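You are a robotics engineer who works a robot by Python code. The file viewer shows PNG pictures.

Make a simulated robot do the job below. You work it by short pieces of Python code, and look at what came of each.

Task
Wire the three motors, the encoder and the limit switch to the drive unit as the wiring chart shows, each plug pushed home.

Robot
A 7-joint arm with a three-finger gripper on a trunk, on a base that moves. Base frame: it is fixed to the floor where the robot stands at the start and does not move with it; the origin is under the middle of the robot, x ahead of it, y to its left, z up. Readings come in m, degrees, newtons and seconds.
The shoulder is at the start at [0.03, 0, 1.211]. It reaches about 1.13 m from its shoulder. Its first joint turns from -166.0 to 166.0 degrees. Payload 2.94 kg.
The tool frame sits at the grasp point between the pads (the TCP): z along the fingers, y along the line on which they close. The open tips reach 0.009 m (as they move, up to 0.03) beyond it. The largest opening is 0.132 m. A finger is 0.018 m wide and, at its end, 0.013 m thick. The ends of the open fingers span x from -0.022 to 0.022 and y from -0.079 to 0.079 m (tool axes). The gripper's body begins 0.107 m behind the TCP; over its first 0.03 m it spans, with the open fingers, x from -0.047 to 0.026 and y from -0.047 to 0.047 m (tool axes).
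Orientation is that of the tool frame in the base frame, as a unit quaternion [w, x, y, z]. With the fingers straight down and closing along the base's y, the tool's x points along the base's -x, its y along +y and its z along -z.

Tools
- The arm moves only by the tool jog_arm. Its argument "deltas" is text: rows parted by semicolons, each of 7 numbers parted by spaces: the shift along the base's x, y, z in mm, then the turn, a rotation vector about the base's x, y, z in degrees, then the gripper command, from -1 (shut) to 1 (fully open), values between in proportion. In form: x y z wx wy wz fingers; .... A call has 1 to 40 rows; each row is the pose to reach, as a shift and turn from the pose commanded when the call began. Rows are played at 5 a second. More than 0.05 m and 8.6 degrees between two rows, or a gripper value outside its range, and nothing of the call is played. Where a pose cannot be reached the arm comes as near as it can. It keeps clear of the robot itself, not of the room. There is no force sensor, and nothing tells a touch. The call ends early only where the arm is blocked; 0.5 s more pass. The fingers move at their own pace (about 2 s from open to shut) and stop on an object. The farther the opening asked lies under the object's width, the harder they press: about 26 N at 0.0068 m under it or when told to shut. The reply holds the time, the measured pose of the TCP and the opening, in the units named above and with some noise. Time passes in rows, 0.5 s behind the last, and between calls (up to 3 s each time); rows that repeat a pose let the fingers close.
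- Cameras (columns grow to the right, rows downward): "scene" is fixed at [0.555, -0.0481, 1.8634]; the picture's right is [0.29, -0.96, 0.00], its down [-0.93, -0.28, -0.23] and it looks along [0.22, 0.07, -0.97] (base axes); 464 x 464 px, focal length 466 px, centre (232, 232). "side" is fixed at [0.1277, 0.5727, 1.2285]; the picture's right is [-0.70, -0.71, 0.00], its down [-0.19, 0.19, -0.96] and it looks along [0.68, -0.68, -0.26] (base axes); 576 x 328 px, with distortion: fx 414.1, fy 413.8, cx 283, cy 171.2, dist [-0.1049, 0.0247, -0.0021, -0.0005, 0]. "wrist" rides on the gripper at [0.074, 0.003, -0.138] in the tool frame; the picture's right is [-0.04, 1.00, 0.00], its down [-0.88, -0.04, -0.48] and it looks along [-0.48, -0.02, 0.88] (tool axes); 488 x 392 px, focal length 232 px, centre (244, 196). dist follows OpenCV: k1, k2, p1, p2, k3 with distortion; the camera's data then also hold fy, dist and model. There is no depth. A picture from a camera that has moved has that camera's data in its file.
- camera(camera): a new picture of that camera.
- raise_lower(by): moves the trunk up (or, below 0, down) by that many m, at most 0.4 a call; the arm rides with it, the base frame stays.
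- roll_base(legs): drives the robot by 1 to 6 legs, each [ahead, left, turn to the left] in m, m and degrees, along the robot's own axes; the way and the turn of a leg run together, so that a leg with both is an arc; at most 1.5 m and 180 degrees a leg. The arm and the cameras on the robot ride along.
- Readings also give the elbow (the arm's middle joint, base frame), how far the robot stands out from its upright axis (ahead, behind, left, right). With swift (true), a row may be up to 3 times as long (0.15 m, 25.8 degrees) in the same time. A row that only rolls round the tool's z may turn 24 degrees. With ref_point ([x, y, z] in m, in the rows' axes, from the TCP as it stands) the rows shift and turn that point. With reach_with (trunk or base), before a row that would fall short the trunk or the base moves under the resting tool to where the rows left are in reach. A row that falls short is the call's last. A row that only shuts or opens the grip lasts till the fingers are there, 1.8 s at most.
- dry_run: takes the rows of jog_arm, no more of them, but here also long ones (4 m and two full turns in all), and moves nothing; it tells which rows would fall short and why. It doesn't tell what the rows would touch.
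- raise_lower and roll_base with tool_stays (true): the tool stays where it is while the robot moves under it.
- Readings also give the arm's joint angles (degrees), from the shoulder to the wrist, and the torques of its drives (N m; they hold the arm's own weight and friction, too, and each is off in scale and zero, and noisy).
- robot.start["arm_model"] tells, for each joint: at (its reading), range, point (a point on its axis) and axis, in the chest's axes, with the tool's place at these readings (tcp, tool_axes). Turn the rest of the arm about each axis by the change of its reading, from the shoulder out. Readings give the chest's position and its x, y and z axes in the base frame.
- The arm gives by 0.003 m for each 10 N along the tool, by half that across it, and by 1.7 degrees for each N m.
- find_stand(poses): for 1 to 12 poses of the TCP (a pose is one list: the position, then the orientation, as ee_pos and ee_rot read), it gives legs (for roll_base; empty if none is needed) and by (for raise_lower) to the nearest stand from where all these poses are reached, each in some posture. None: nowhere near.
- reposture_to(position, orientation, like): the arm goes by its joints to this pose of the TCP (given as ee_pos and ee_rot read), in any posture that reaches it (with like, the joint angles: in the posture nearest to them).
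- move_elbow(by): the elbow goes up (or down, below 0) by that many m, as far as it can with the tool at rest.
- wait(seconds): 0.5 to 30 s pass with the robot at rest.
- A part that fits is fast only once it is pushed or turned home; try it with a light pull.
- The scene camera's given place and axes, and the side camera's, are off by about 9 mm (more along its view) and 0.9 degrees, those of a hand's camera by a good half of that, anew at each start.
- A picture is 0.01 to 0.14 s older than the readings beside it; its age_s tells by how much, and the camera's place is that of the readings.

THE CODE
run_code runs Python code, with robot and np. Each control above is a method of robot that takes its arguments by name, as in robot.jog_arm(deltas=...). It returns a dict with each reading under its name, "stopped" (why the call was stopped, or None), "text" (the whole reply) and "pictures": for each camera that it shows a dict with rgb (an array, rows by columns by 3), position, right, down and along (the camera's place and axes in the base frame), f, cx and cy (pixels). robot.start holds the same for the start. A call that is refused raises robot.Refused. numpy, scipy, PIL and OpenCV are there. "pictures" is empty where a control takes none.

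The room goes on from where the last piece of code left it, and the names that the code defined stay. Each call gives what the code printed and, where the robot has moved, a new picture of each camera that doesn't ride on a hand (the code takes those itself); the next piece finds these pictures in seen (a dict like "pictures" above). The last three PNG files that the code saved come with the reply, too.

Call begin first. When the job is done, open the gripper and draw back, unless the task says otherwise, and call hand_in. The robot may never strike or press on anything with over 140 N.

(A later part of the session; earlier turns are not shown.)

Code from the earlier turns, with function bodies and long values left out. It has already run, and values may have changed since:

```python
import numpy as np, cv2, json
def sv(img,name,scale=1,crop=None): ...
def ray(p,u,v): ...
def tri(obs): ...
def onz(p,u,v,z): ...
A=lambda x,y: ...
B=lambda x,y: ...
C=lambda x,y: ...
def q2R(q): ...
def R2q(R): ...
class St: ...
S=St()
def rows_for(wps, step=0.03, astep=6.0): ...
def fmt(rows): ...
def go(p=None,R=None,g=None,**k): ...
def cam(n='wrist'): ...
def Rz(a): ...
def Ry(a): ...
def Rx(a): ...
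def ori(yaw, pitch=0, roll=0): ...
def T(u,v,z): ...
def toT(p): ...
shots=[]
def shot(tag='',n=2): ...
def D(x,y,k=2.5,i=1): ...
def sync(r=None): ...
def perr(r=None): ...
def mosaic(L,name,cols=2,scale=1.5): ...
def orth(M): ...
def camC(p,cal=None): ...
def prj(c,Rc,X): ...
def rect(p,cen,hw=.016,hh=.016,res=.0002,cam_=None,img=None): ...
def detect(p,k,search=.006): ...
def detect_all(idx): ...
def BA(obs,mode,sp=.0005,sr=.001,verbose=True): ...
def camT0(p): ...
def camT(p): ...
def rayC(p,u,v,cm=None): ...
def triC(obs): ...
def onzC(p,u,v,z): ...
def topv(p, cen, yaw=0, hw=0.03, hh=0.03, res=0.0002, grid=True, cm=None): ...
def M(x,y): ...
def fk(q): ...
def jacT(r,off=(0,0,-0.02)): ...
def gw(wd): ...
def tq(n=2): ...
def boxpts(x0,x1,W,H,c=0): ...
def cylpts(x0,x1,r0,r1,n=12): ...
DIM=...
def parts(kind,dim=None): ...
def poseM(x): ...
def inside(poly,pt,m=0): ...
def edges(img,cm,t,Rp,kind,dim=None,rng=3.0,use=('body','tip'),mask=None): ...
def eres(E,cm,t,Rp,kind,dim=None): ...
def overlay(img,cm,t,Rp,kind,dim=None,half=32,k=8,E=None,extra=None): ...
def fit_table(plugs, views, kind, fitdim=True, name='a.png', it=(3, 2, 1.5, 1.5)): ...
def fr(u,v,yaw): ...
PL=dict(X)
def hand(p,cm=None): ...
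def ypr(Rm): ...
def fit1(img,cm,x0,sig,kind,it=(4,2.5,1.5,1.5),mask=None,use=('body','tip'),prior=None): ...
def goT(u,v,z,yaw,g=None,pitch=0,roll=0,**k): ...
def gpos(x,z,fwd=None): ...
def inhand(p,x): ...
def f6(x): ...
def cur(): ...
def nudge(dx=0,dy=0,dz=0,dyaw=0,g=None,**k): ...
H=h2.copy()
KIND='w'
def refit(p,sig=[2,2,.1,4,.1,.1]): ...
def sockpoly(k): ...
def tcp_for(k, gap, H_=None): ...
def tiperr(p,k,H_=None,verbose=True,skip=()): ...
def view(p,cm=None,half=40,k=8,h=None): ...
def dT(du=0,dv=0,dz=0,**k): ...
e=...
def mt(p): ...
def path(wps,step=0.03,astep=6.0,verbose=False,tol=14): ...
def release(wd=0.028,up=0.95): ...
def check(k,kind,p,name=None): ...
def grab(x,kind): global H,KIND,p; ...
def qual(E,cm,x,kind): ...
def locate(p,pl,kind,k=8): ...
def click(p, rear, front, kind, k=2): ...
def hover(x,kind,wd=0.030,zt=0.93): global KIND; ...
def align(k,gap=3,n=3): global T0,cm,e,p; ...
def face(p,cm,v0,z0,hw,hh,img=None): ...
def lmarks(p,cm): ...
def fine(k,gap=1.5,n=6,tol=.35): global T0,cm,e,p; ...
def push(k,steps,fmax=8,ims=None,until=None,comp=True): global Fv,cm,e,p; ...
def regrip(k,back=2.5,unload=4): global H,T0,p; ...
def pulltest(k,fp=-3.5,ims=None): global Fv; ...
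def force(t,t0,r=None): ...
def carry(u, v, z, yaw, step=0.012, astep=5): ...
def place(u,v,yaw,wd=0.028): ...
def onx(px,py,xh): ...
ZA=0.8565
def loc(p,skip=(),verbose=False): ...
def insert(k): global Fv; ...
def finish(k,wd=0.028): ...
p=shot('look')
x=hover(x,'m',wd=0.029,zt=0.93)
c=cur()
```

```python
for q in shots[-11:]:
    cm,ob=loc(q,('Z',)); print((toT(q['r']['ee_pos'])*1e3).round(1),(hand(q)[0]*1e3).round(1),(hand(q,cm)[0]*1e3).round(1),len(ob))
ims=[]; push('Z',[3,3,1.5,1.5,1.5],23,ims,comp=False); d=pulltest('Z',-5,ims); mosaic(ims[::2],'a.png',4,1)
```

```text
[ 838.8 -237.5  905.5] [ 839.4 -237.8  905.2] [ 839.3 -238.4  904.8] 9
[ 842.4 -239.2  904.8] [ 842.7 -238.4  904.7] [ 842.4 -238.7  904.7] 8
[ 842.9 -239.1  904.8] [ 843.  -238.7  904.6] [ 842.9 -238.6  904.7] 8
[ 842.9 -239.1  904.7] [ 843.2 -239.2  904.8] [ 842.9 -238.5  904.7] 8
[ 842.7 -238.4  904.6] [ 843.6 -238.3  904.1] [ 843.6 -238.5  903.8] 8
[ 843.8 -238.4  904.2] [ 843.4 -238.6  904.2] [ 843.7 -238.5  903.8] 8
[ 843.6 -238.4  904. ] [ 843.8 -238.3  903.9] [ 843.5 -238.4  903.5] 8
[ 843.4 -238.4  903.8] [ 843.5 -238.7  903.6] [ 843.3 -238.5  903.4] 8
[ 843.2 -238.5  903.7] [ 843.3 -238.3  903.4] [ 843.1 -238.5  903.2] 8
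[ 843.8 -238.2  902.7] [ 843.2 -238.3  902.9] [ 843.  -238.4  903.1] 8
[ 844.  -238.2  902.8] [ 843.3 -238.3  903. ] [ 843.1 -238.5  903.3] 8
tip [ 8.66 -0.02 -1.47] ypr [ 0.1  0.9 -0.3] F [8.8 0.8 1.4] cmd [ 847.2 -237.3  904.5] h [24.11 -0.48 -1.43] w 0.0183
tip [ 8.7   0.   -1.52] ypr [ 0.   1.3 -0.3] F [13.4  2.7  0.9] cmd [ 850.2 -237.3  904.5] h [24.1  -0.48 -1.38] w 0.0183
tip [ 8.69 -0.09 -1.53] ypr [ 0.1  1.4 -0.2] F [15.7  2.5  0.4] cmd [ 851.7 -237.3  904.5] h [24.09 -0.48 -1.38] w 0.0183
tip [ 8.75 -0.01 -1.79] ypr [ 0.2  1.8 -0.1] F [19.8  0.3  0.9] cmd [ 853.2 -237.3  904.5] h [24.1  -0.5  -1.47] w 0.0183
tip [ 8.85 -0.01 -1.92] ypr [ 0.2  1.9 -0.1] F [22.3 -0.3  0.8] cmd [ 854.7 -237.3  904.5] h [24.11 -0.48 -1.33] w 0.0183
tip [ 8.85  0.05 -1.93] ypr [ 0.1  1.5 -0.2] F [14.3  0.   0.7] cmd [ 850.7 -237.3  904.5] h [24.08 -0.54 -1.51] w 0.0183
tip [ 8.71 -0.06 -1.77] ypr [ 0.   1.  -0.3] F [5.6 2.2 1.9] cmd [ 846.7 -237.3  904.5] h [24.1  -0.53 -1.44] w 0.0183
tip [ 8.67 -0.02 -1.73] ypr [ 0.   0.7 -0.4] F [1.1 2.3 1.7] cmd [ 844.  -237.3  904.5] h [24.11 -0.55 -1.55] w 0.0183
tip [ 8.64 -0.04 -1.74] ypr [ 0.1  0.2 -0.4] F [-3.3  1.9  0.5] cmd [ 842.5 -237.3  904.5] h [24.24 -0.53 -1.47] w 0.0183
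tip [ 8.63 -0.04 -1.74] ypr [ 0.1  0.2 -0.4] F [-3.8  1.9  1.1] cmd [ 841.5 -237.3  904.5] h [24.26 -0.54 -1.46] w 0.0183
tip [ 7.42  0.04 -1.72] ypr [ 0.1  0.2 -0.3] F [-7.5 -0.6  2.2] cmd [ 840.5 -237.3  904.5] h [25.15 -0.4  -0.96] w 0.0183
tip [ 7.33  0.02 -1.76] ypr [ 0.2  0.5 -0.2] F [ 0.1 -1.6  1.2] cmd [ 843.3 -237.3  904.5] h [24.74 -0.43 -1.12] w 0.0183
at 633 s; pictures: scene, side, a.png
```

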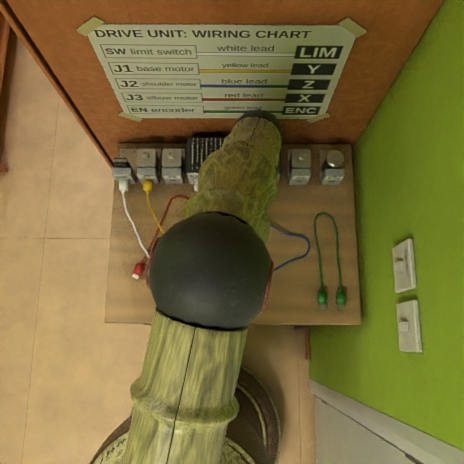

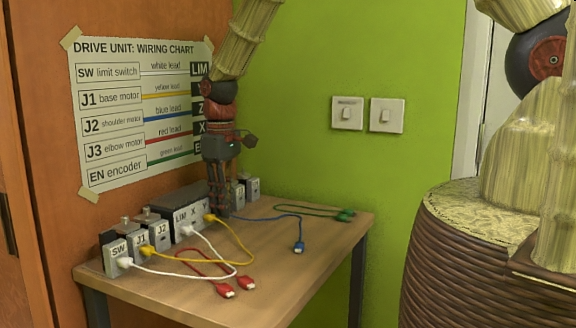

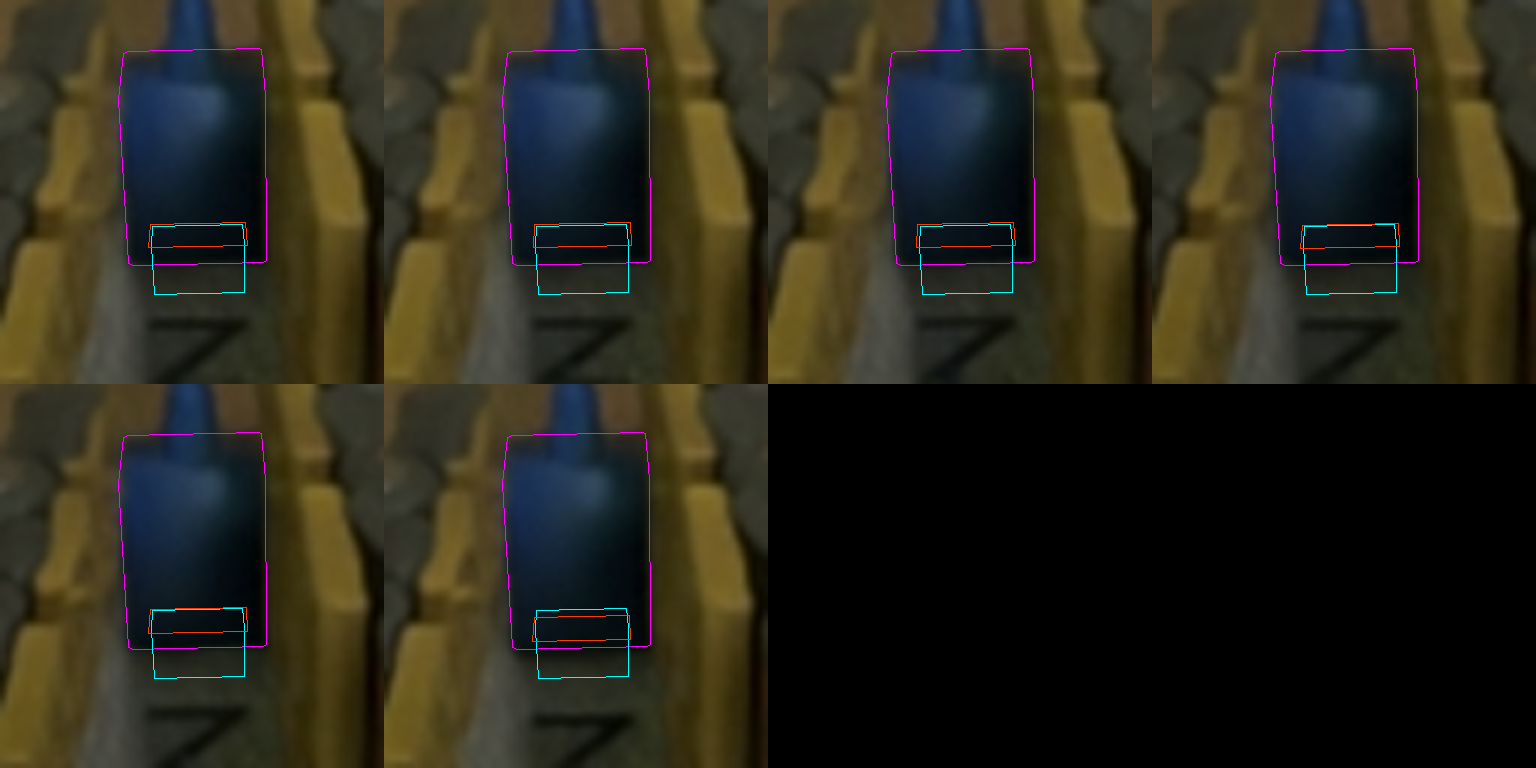

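```python
def unload(k,to=2.0):
    for i in range(8):
        if Fv[0]<to+1.2: break
        push(k,[-min(4,max(1,(Fv[0]-to)/2.6))],40,None,comp=False)
push('Z',[2,2]+[1.5]*6,17,None,comp=False); unload('Z')
p=finish('Z',0.026); sv(p,'c.png',2)
goT(0.63,-0.20,0.94,100,gw(0.07)); p=shot('look'); sv(p,'a.png',2)
```

```text
tip [ 7.34 -0.01 -1.81] ypr [ 0.2  0.8 -0.2] F [ 4.7 -1.9  1.8] cmd [ 845.3 -237.3  904.5] h [24.65 -0.47 -1.23] w 0.0183
tip [ 8.36  0.   -1.82] ypr [-0.   0.9 -0.2] F [7.5 0.6 1.7] cmd [ 847.3 -237.3  904.5] h [24.17 -0.56 -1.51] w 0.0183
tip [ 8.6   0.06 -1.8 ] ypr [-0.   1.1 -0.3] F [9.5 1.  2. ] cmd [ 848.8 -237.3  904.5] h [24.13 -0.54 -1.45] w 0.0183
tip [ 8.75  0.1  -1.82] ypr [ 0.   1.2 -0.3] F [13.8  1.   1. ] cmd [ 850.3 -237.3  904.5] h [24.1  -0.5  -1.42] w 0.0183
tip [ 8.76  0.08 -1.86] ypr [ 0.1  1.5 -0.2] F [15.9  1.   1.2] cmd [ 851.8 -237.3  904.5] h [24.08 -0.5  -1.4 ] w 0.0183
tip [ 8.81  0.09 -1.86] ypr [ 0.1  1.5 -0.1] F [18.4  0.9  1.6] cmd [ 853.3 -237.3  904.5] h [24.08 -0.51 -1.43] w 0.0183
tip [ 8.8   0.08 -1.82] ypr [ 0.1  1.2 -0.2] F [12.6  1.   1.5] cmd [ 849.3 -237.3  904.5] h [24.08 -0.58 -1.62] w 0.0183
tip [ 8.71  0.05 -1.7 ] ypr [ 0.1  0.6 -0.2] F [3.9 1.  1.9] cmd [ 845.3 -237.3  904.5] h [24.1  -0.49 -1.33] w 0.0183
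tip [ 8.67  0.13 -1.7 ] ypr [ 0.   0.5 -0.4] F [2.  1.9 1.8] cmd [ 844.3 -237.3  904.5] h [24.1  -0.54 -1.58] w 0.0183
Z body front - socket [ 0.03 -0.22 -0.  ] [-1.2 -0.  -0. ]
at 658 s; pictures: scene, side, b.png, c.png, a.png
```

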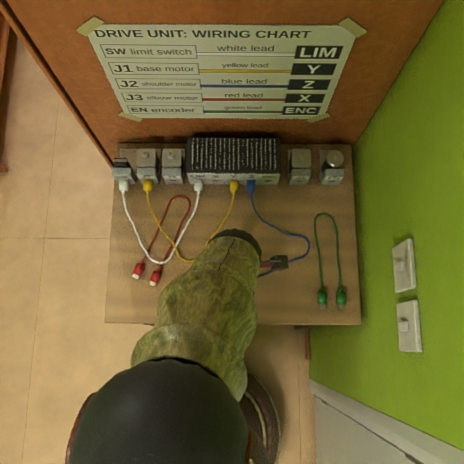

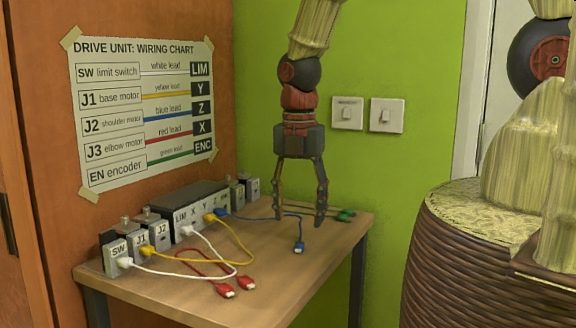

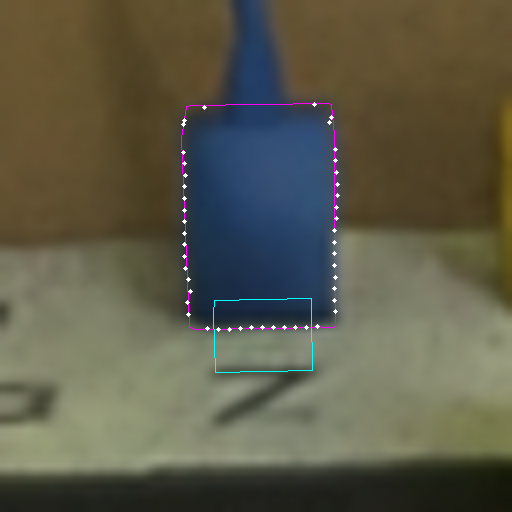

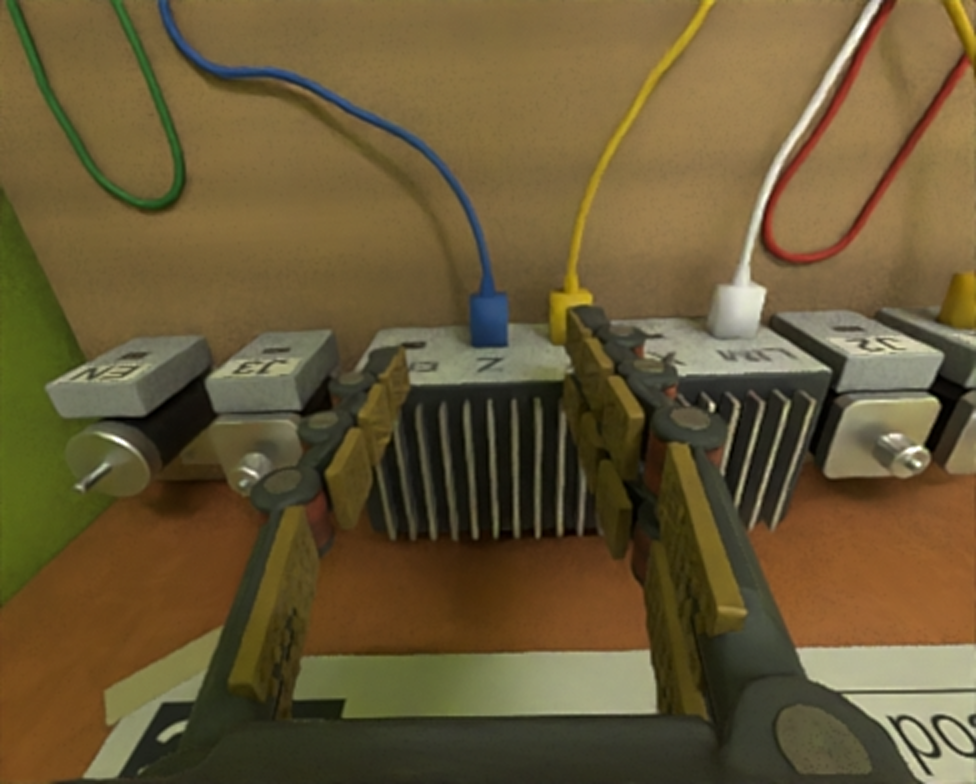

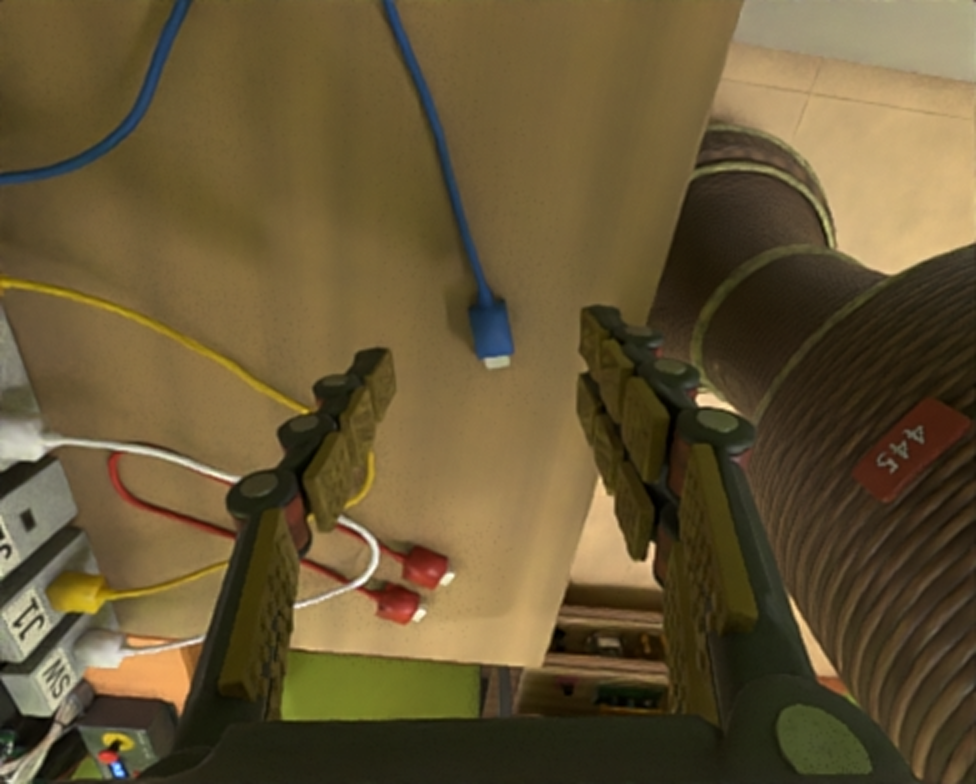

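```python
def pulltest(k,fp=-2.5,ims=None):
    for i in range(12):
        push(k,[-min(4,max(0.7,(Fv[0]-fp)/4.5))],40,ims,comp=False)
        if Fv[0]<fp+0.3: break
    return e[0]
def insert(k):
    l=DIM[KIND][3]; ims=[]
    ok=push(k,[1.2]*10,6,ims,until=1.9)
    if ok and e[0]>1.9:
        push(k,[1.5]*20,16,ims); d0=e[0]
        if e[0]>l-1.3:
            d=pulltest(k); print('depth pushed',round(d0,2),'under pull',round(d,2),'of',l)
            push(k,[3,3,2,1.5,1.5],11,ims,comp=False); unload(k); mosaic(ims[::2],'a.png',4,1); return d>d0-0.6
    print('NOT IN'); mosaic(ims,'a.png',4,1); return False
x,im=click(p,(488,306),(495,356),'m')
x=hover(x,'m',wd=0.029,zt=0.93); assert S.q[1]>0.7
grab(x,'m'); assert abs(S.last['gripper_width']-0.018)<0.001
c=cur(); goT(c[0],c[1],0.97,c[3],step=.012)
goT(0.72,-0.09,0.985,45,step=.012); goT(0.80,-0.06,0.95,0,step=.012)
align('J2',n=1); fine('J2')
```

```text
click [ 621.84 -185.6   856.5   108.27    0.      0.  ] (59, 0.97)
hover0 [ 622.54 -186.7   856.5   108.47   -0.     -0.  ] (59, 1.0)
hover [ 621.91 -187.53  856.5   108.3     0.     -0.  ] [ 24.95  -1.45 -46.08  -0.09   0.01  -0.28] (71, 1.0) 0.0292
down [ 622.35 -186.93  856.5   108.23    0.      0.  ] [ 25.72  -2.58 -24.26  -0.14  -0.04  -0.43] F [ 0.1 -0.1  0.2]
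down [ 622.65 -186.92  856.5   108.01    0.      0.  ] [ 23.52  -0.36 -23.55  -0.38  -0.07  -0.31] F [ 0.1 -0.1 -0.3]
closed [ 24.02  -0.42 -23.55  -1.67  -0.07  -0.3 ] z from this view -0.0229 0.018
lift [ 23.84  -0.29 -23.26  -1.28  -0.07  -0.3 ] 0.018
H [ 23.93  -0.36 -23.25  -1.48  -0.07  -0.3 ]
pre [ 23.72  -0.32 -23.25  -1.11  -0.07  -0.3 ] 0.018
loc [-0.26  0.11 -0.15  0.03 -0.01  0.  ] X(0.2,0.1) L-198(-0.0,-0.1) L-158(-0.0,-0.1) L-125(-0.1,0.0) L-64(-0.0,0.0) L56(0.1,0.0) L46(-0.0,-0.1) L52(-0.0,-0.0)
tip-socket [-15.65  -1.8   -0.4 ] ypr [-0.13 -0.12 -0.28] cmd err [-0.68 -1.74 -0.44]
loc [ 0.02 -0.1  -0.55 -0.02  0.01  0.02] X(0.1,0.1) L-198(-0.0,0.0) L-158(0.1,-0.2) L-125(-0.0,0.1) L-64(-0.0,0.1) L0(-0.0,0.0) L56(-0.0,-0.0) L46(-0.0,-0.0) L52(-0.0,-0.0)
tip-socket [-3.91  0.15  0.1 ] ypr [-0.17 -0.06 -0.28] cmd err [-1.56 -1.57 -0.3 ]
inhand [ 23.81  -0.34 -23.24  -1.18  -0.07  -0.3 ]
fine [-3.9   0.15  0.07] [-0.17 -0.05 -0.28]
fine [-2.08  0.96 -0.8 ] [-0.16 -0.11 -0.27]
fine [-1.05  0.1  -0.3 ] [-0.13 -0.09 -0.23]
at 691 s; pictures: scene, side, b.png, a.png, c.png
```

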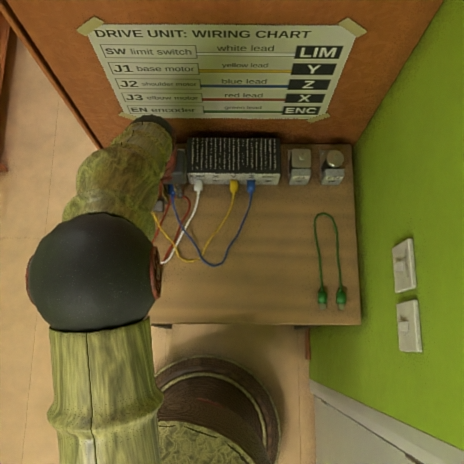

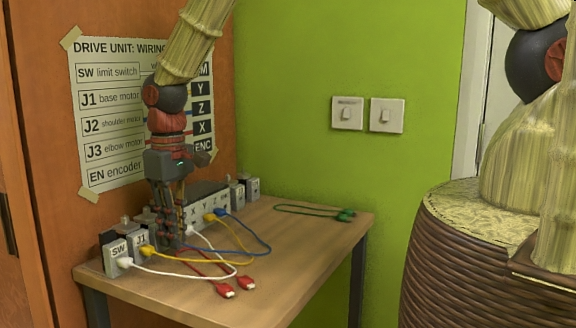

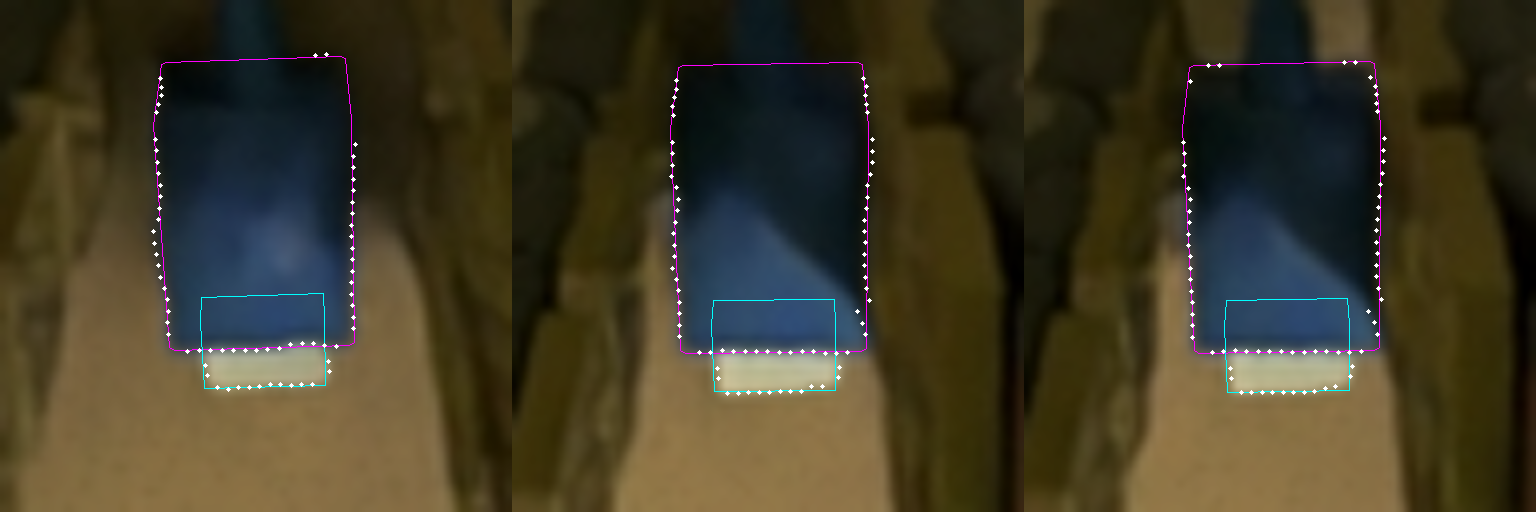

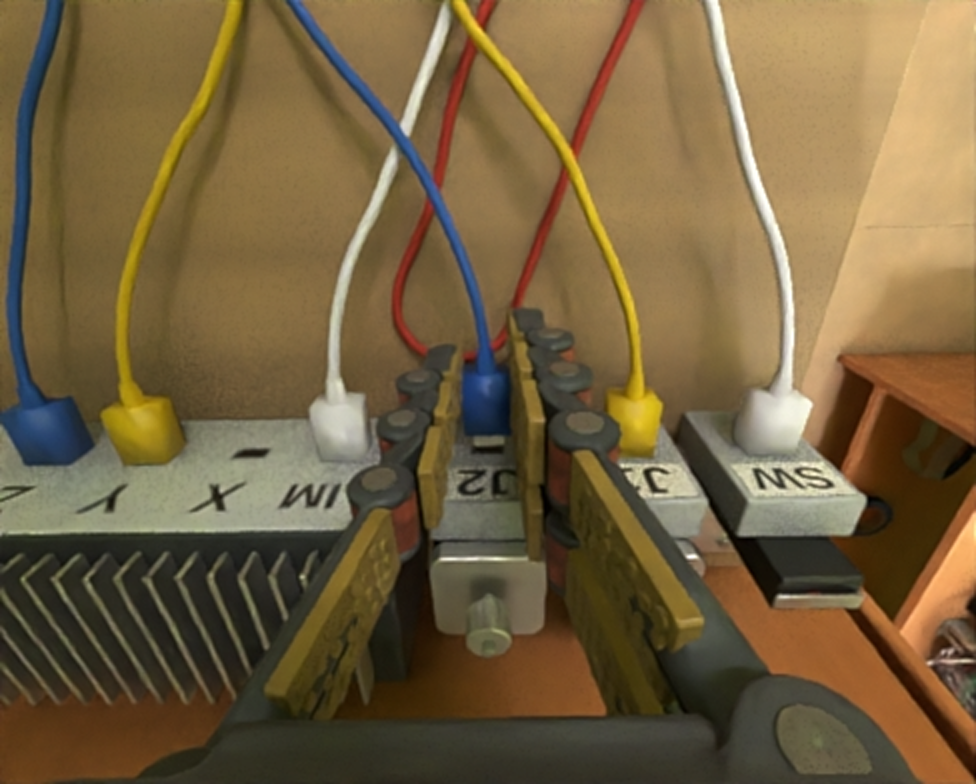

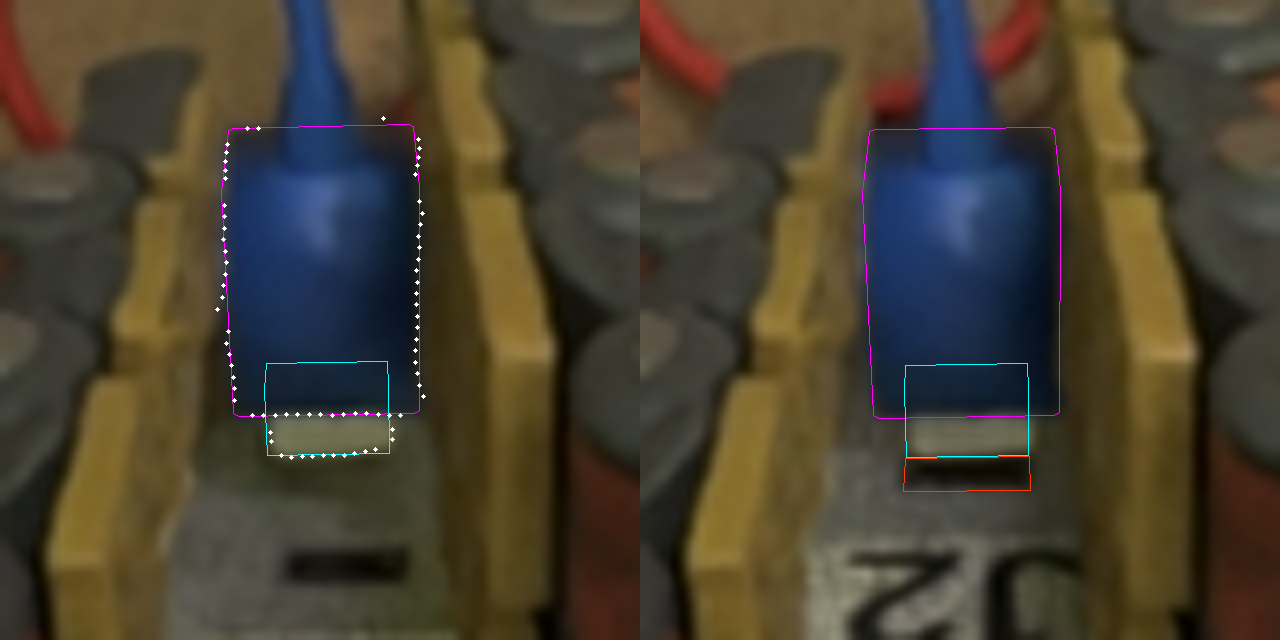

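```python
H[0]=.0238;H[1]=-.00015;H[3]=-0.5; nudge(dx=-1,dyaw=-0.8); fine('J2'); ok=insert('J2'); print(ok)
```

```text
fine [-1.6   0.31 -0.07] [ 0.34 -0.05 -0.31]
tip [-1.31 -0.09 -0.04] ypr [ 0.3 -0.  -0.3] F [-0.2  0.1  0.1] cmd [834.2 -59.7 903.6] h [23.69 -0.34 -1.3 ] w 0.018
tip [-0.18  0.41  0.08] ypr [ 0.3 -0.  -0.3] F [0.5 0.4 0.1] cmd [835.4 -59.6 903.6] h [23.69 -0.34 -1.3 ] w 0.018
tip [0.66 0.23 0.12] ypr [ 0.3  0.  -0.3] F [ 1.7 -0.7  0.7] cmd [836.6 -59.8 903.5] h [23.6  -0.29 -1.23] w 0.018
tip [1.09 0.   0.12] ypr [ 0.4  0.2 -0.3] F [ 2.5 -0.8  0.6] cmd [837.8 -59.8 903.5] h [23.66 -0.3  -1.23] w 0.018
tip [1.61 0.05 0.15] ypr [ 0.2  0.2 -0.4] F [4.5 0.7 0.8] cmd [839.  -59.8 903.5] h [24.08 -0.49 -1.82] w 0.018
tip [ 2.55 -0.07  0.12] ypr [ 0.4  0.3 -0.3] F [ 6.  -0.8  1.3] cmd [840.2 -59.8 903.5] h [24.   -0.46 -1.7 ] w 0.018
tip [ 2.98 -0.16  0.15] ypr [ 0.4  0.4 -0.2] F [ 7.2 -1.3  1.4] cmd [841.7 -59.8 903.5] h [24.37 -0.53 -1.9 ] w 0.018
tip [ 3.67 -0.11  0.08] ypr [ 0.3  0.6 -0.3] F [9.2 0.6 1.6] cmd [843.2 -59.7 903.4] h [25.58 -0.39 -1.32] w 0.018
tip [ 7.   -0.22  0.1 ] ypr [ 0.4  0.3 -0.3] F [ 6.5 -0.6  0.4] cmd [844.7 -59.8 903.2] h [24.09 -0.48 -1.91] w 0.018
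tip [ 7.8  -0.34  0.11] ypr [ 0.4  0.3 -0.2] F [ 7.4 -1.   0.1] cmd [846.2 -59.7 903.2] h [23.82 -0.44 -1.73] w 0.018
tip [ 7.84 -0.35  0.08] ypr [ 0.4  0.3 -0.2] F [ 9.  -1.4 -0.1] cmd [847.7 -59.7 903.2] h [23.84 -0.41 -1.68] w 0.018
tip [ 7.9  -0.3   0.06] ypr [ 0.3  0.5 -0.3] F [12.1 -1.6  1.4] cmd [849.2 -59.5 903.2] h [23.86 -0.46 -1.74] w 0.018
tip [ 7.96 -0.28 -0.27] ypr [ 0.4  1.  -0.3] F [16.  -1.8  1.2] cmd [850.7 -59.4 903.1] h [23.85 -0.5  -1.88] w 0.018
tip [ 8.02 -0.29 -0.28] ypr [ 0.4  0.5 -0.3] F [ 6.8 -0.8  2. ] cmd [846.7 -59.4 903.1] h [23.75 -0.44 -1.61] w 0.018
tip [ 7.95 -0.24 -0.24] ypr [ 0.3  0.3 -0.4] F [3.9 0.8 2.5] cmd [844.6 -59.4 903.1] h [23.79 -0.49 -1.78] w 0.018
tip [ 7.84 -0.22 -0.16] ypr [ 0.4 -0.2 -0.2] F [-3.3 -1.5  1.1] cmd [843.2 -59.4 903.1] h [23.89 -0.56 -1.99] w 0.018
depth pushed 7.96 under pull 7.84 of 7.9
tip [ 7.88 -0.28 -0.25] ypr [ 0.4  0.2 -0.2] F [ 4.4 -1.9  1.3] cmd [846.2 -59.4 903.1] h [23.85 -0.46 -1.68] w 0.018
tip [ 7.91 -0.26 -0.31] ypr [ 0.3  0.5 -0.3] F [8.8 0.  1. ] cmd [849.2 -59.4 903.1] h [23.79 -0.53 -1.89] w 0.018
tip [ 8.   -0.29 -0.36] ypr [ 0.3  0.8 -0.3] F [13.   0.8  0.1] cmd [851.2 -59.4 903.1] h [23.77 -0.55 -1.96] w 0.018
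tip [ 8.01 -0.27 -0.3 ] ypr [ 0.3  0.4 -0.4] F [5.5 1.  1.4] cmd [847.2 -59.4 903.1] h [23.78 -0.53 -1.89] w 0.018
tip [ 7.99 -0.24 -0.28] ypr [ 0.3  0.3 -0.4] F [2.9 0.9 1.2] cmd [845.9 -59.4 903.1] h [23.82 -0.54 -1.9 ] w 0.018
True
at 725 s; pictures: scene, side, a.png
```

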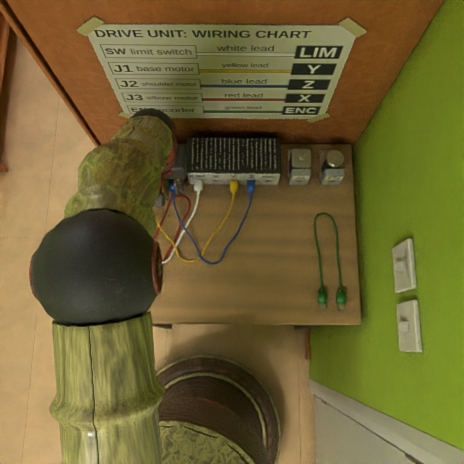

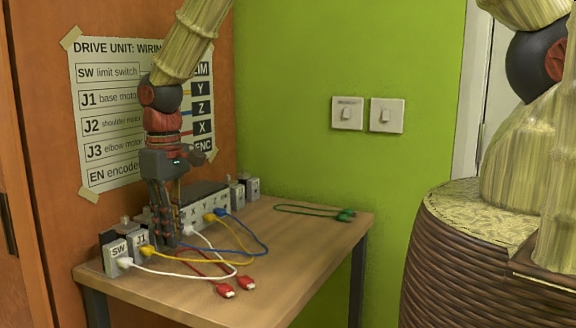

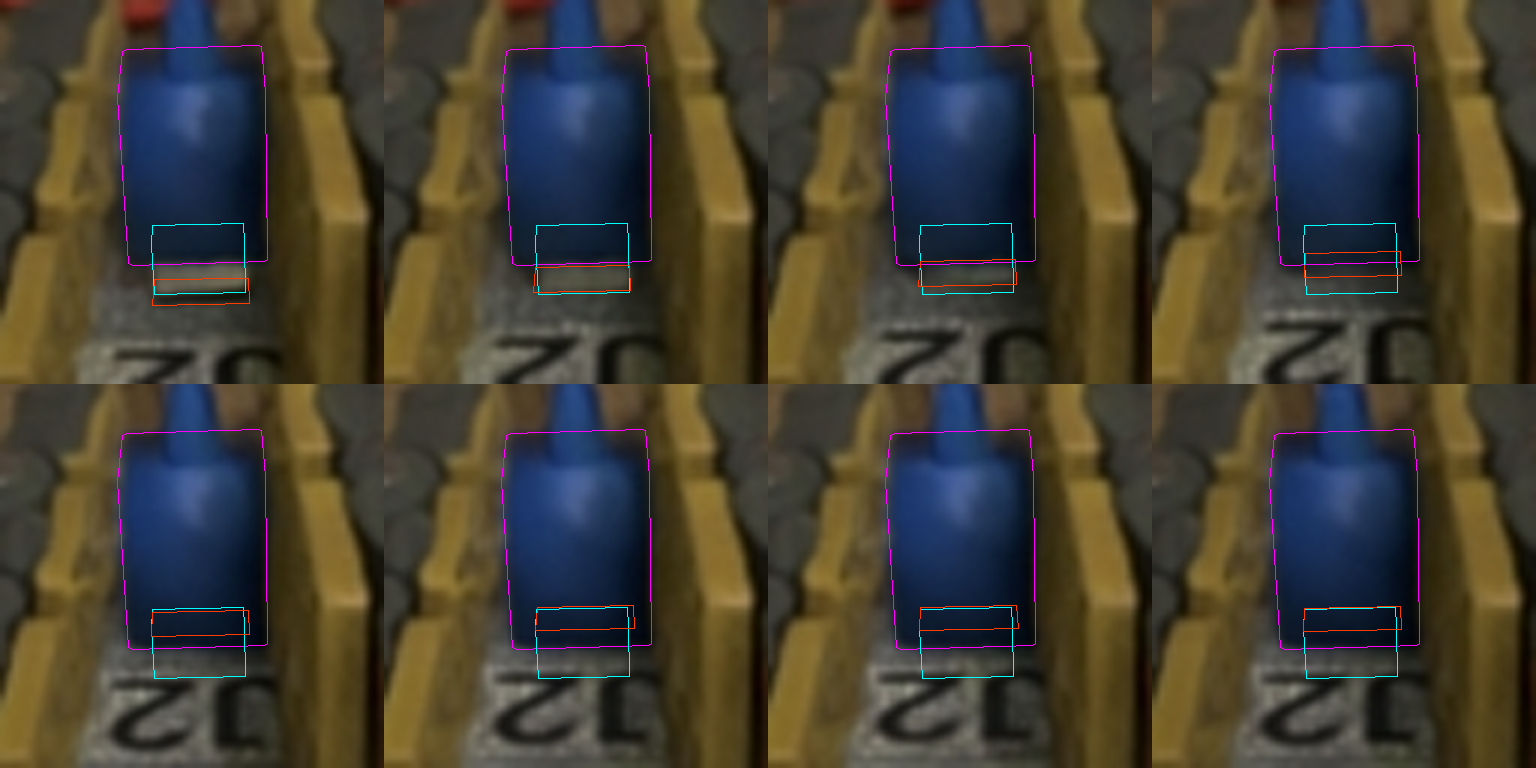

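```python
p=finish('J2'); sv(p,'c.png',2)
goT(0.70,-0.2,1.05,-45); n0=len(shots)
for u,v,z in [(0.66,-0.30,1.17),(0.56,-0.32,1.20),(0.74,-0.32,1.12)]:
    goT(u,v,z,-90,1.0); p=shot('wall'); print(p['r']['joint angles'])
mosaic(shots[n0:],'a.png',2,2)
```

```text
J2 body front - socket [ 0.24 -0.58  0.  ] [-0.4 -0.  -0. ]
[7.5, -2.6, 25.3, 102.7, 0.4, 54.6, 65.4]
[15.8, -13.8, 24.8, 112.3, 0.4, 56.7, 57.2]
[5.7, 9.9, 25.9, 91.9, 0.4, 52.1, 67.2]
at 743 s; pictures: scene, side, b.png, c.png, a.png
```

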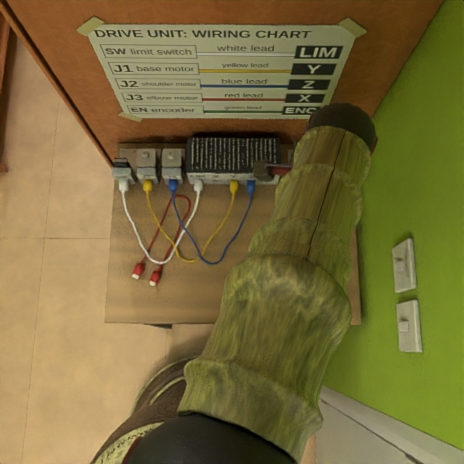

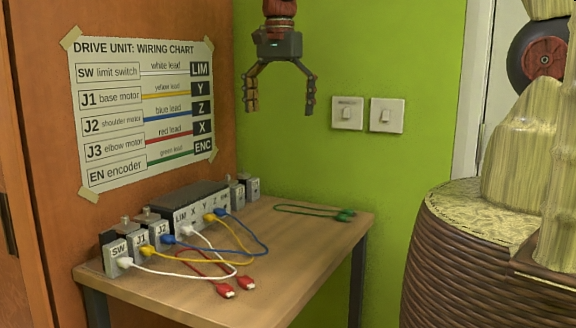

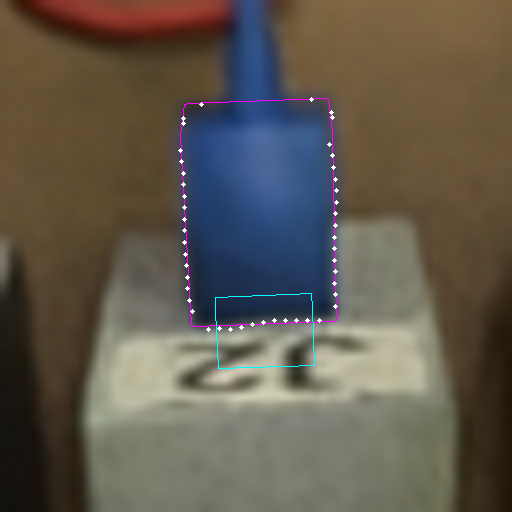

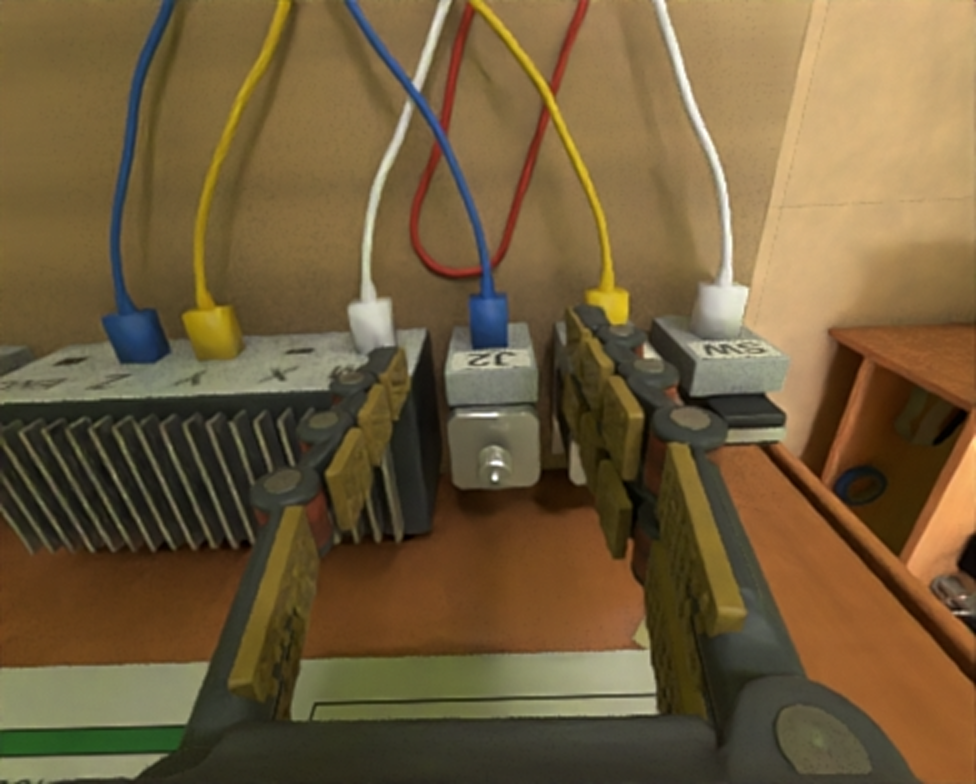

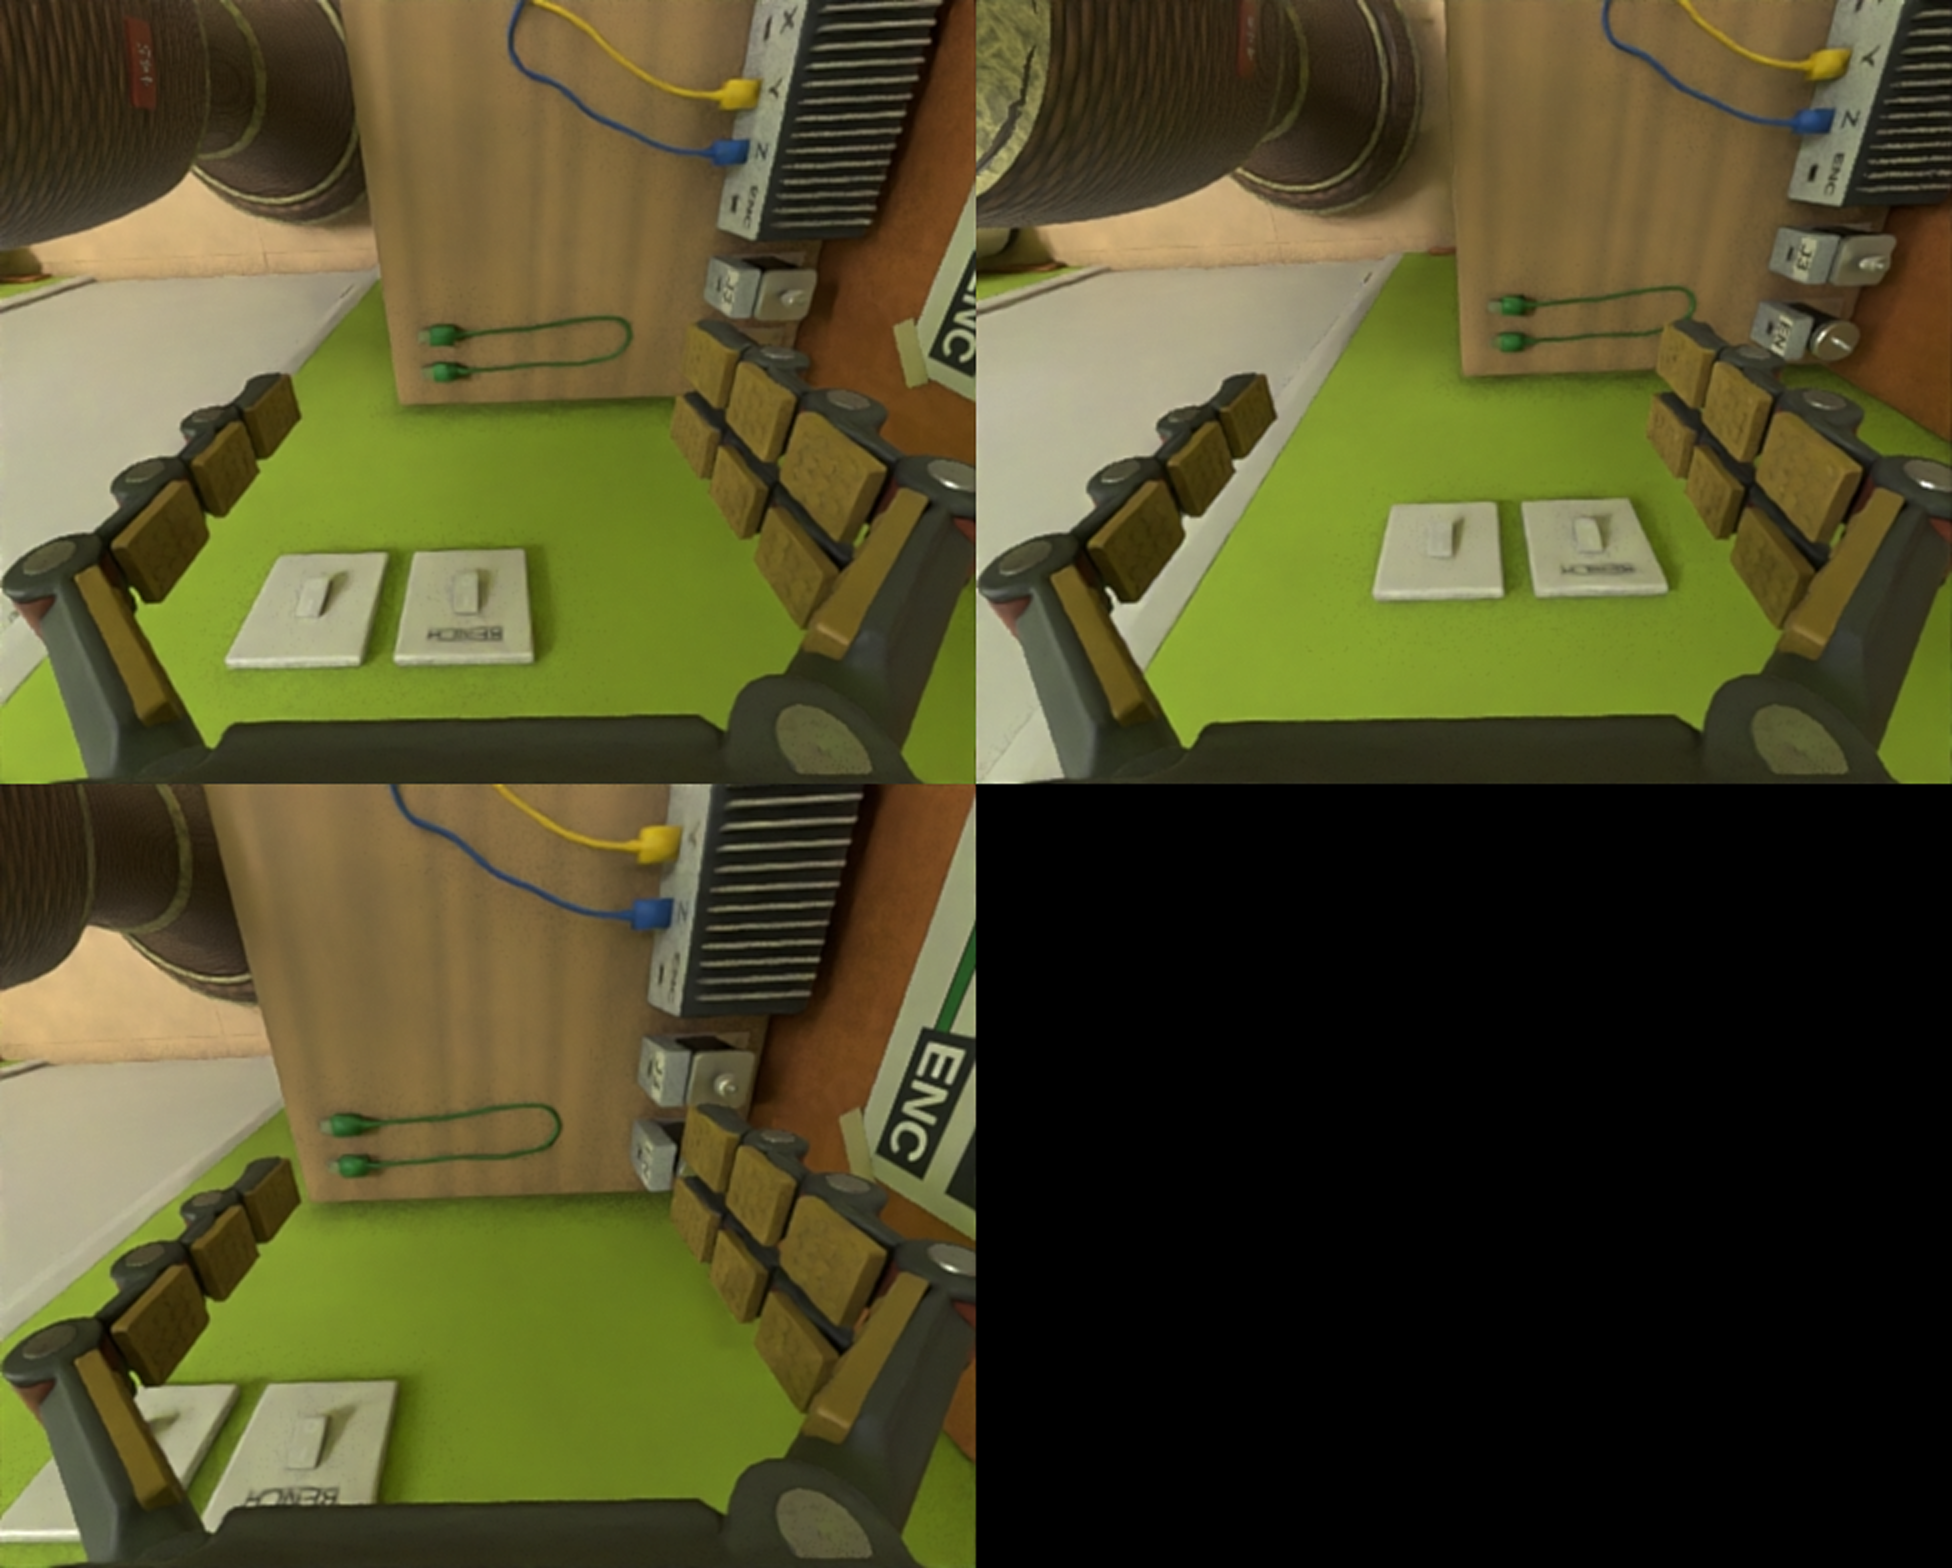

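```python
def M(x,y):
    i=n0+(x>=976)+2*(y>=784); return (shots[i],((x%976)+.5)/2-.5,((y%784)+.5)/2-.5)
for n,o in dict(p1_botfar=[M(526,549),M(1630,499),M(397,1381)],p1_botnear=[M(414,551),M(1522,502),M(268,1384)],p1_topfar=[M(533,657),M(1667,588)],p1_topfar_wall=[M(533,664),M(1667,595)],
  p2_botfar=[M(387,553),M(1497,503),M(236,1386)],p2_topnear=[M(227,660),M(1374,593)],rock1=[M(466,570),M(1587,517),M(318,1415)],rock1top=[M(466,612),M(1591,552),M(302,1467)],
  corner=[M(399,404),M(1463,376),M(311,1201)],floor=[M(378,266),M(1398,256)]).items(): print(n,*triC(o))
# hand width from the side picture at start
print(S.last['stands out'],S.last['elbow'],toT(S.last['elbow']))
```

```text
p1_botfar [ 0.6772 -0.4853  1.0616] [0.7744 0.7869 0.7803]
p1_botnear [ 0.5961 -0.487   1.0598] [0.6868 0.7508 0.2481]
p1_topfar [ 0.6769 -0.4911  1.1378] [0.0371 0.0371]
p1_topfar_wall [ 0.6769 -0.4951  1.1396] [0.0521 0.0521]
p2_botfar [ 0.5769 -0.4862  1.0614] [0.3868 0.5308 0.1573]
p2_topnear [ 0.4958 -0.4907  1.1367] [0.2689 0.2689]
rock1 [ 0.6376 -0.4778  1.0873] [1.9403 1.1913 0.784 ]
rock1top [ 0.6364 -0.4866  1.1112] [0.6089 0.6418 0.4834]
corner [ 0.5489 -0.4816  0.8456] [1.1142 0.9391 0.3992]
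floor [ 0.3909 -0.4612  0.2177] [2.8085 2.8085]
[0.678, 0.291, 0.274, 0.27] [0.4424, -0.0626, 1.6111] [ 0.4058 -0.1871  1.6111]
at 743 s; pictures: none, as the robot has not moved
```

```python
goT(0.68,-0.30,1.0,-40,gw(0.06)); goT(0.63,-0.37,0.94,0); p=shot('look'); sv(p,'c.png',2)
xG2,im=locate(p,PL['G2'],'g'); print(f6(xG2),S.q); xG1,im1=locate(p,PL['G1'],'g'); print(f6(xG1),S.q); mosaic([im,im1],'b.png',2,1)
def revpose(x,z,back=0.012,roll=0):
    # reversed grip: tool heading = plug heading-180, thumb centre `back` behind the plug's front
    yaw=(x[3]-180+180)%360-180; c=np.array([x[0],x[1],ZA])-back*Rz(x[3])[:,0]
    up=Rz(yaw)@Rx(roll)@[0,0,1]; t=c+up*(z-ZA)/up[2]
    return dict(u=t[0],v=t[1],z=t[2],yaw=yaw,roll=roll)
goT(**revpose(xG2,0.925),g=gw(0.029)); goT(**revpose(xG2,0.903),step=.01)
p=shot('hover'); xG2,im=locate(p,xG2,'g'); print(f6(xG2),S.q,f6(inhand(p,xG2)),p['r']['joint angles']); sv(p,'a.png',2)
```

```text
[ 592.25 -396.32  856.5   179.16    0.     -0.01] (61, 0.7)
[ 592.19 -437.34  856.5   178.06    0.     -0.  ] (66, 0.85)
[ 593.44 -395.46  856.5   179.43   -0.      0.  ] (60, 0.88) [  -9.94    2.27  -46.46 -179.46    0.1     0.05] [20.4, 16.3, 40.7, 99.2, 0.0, 23.7, -36.1]
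at 752 s; pictures: scene, side, c.png, b.png, a.png
```

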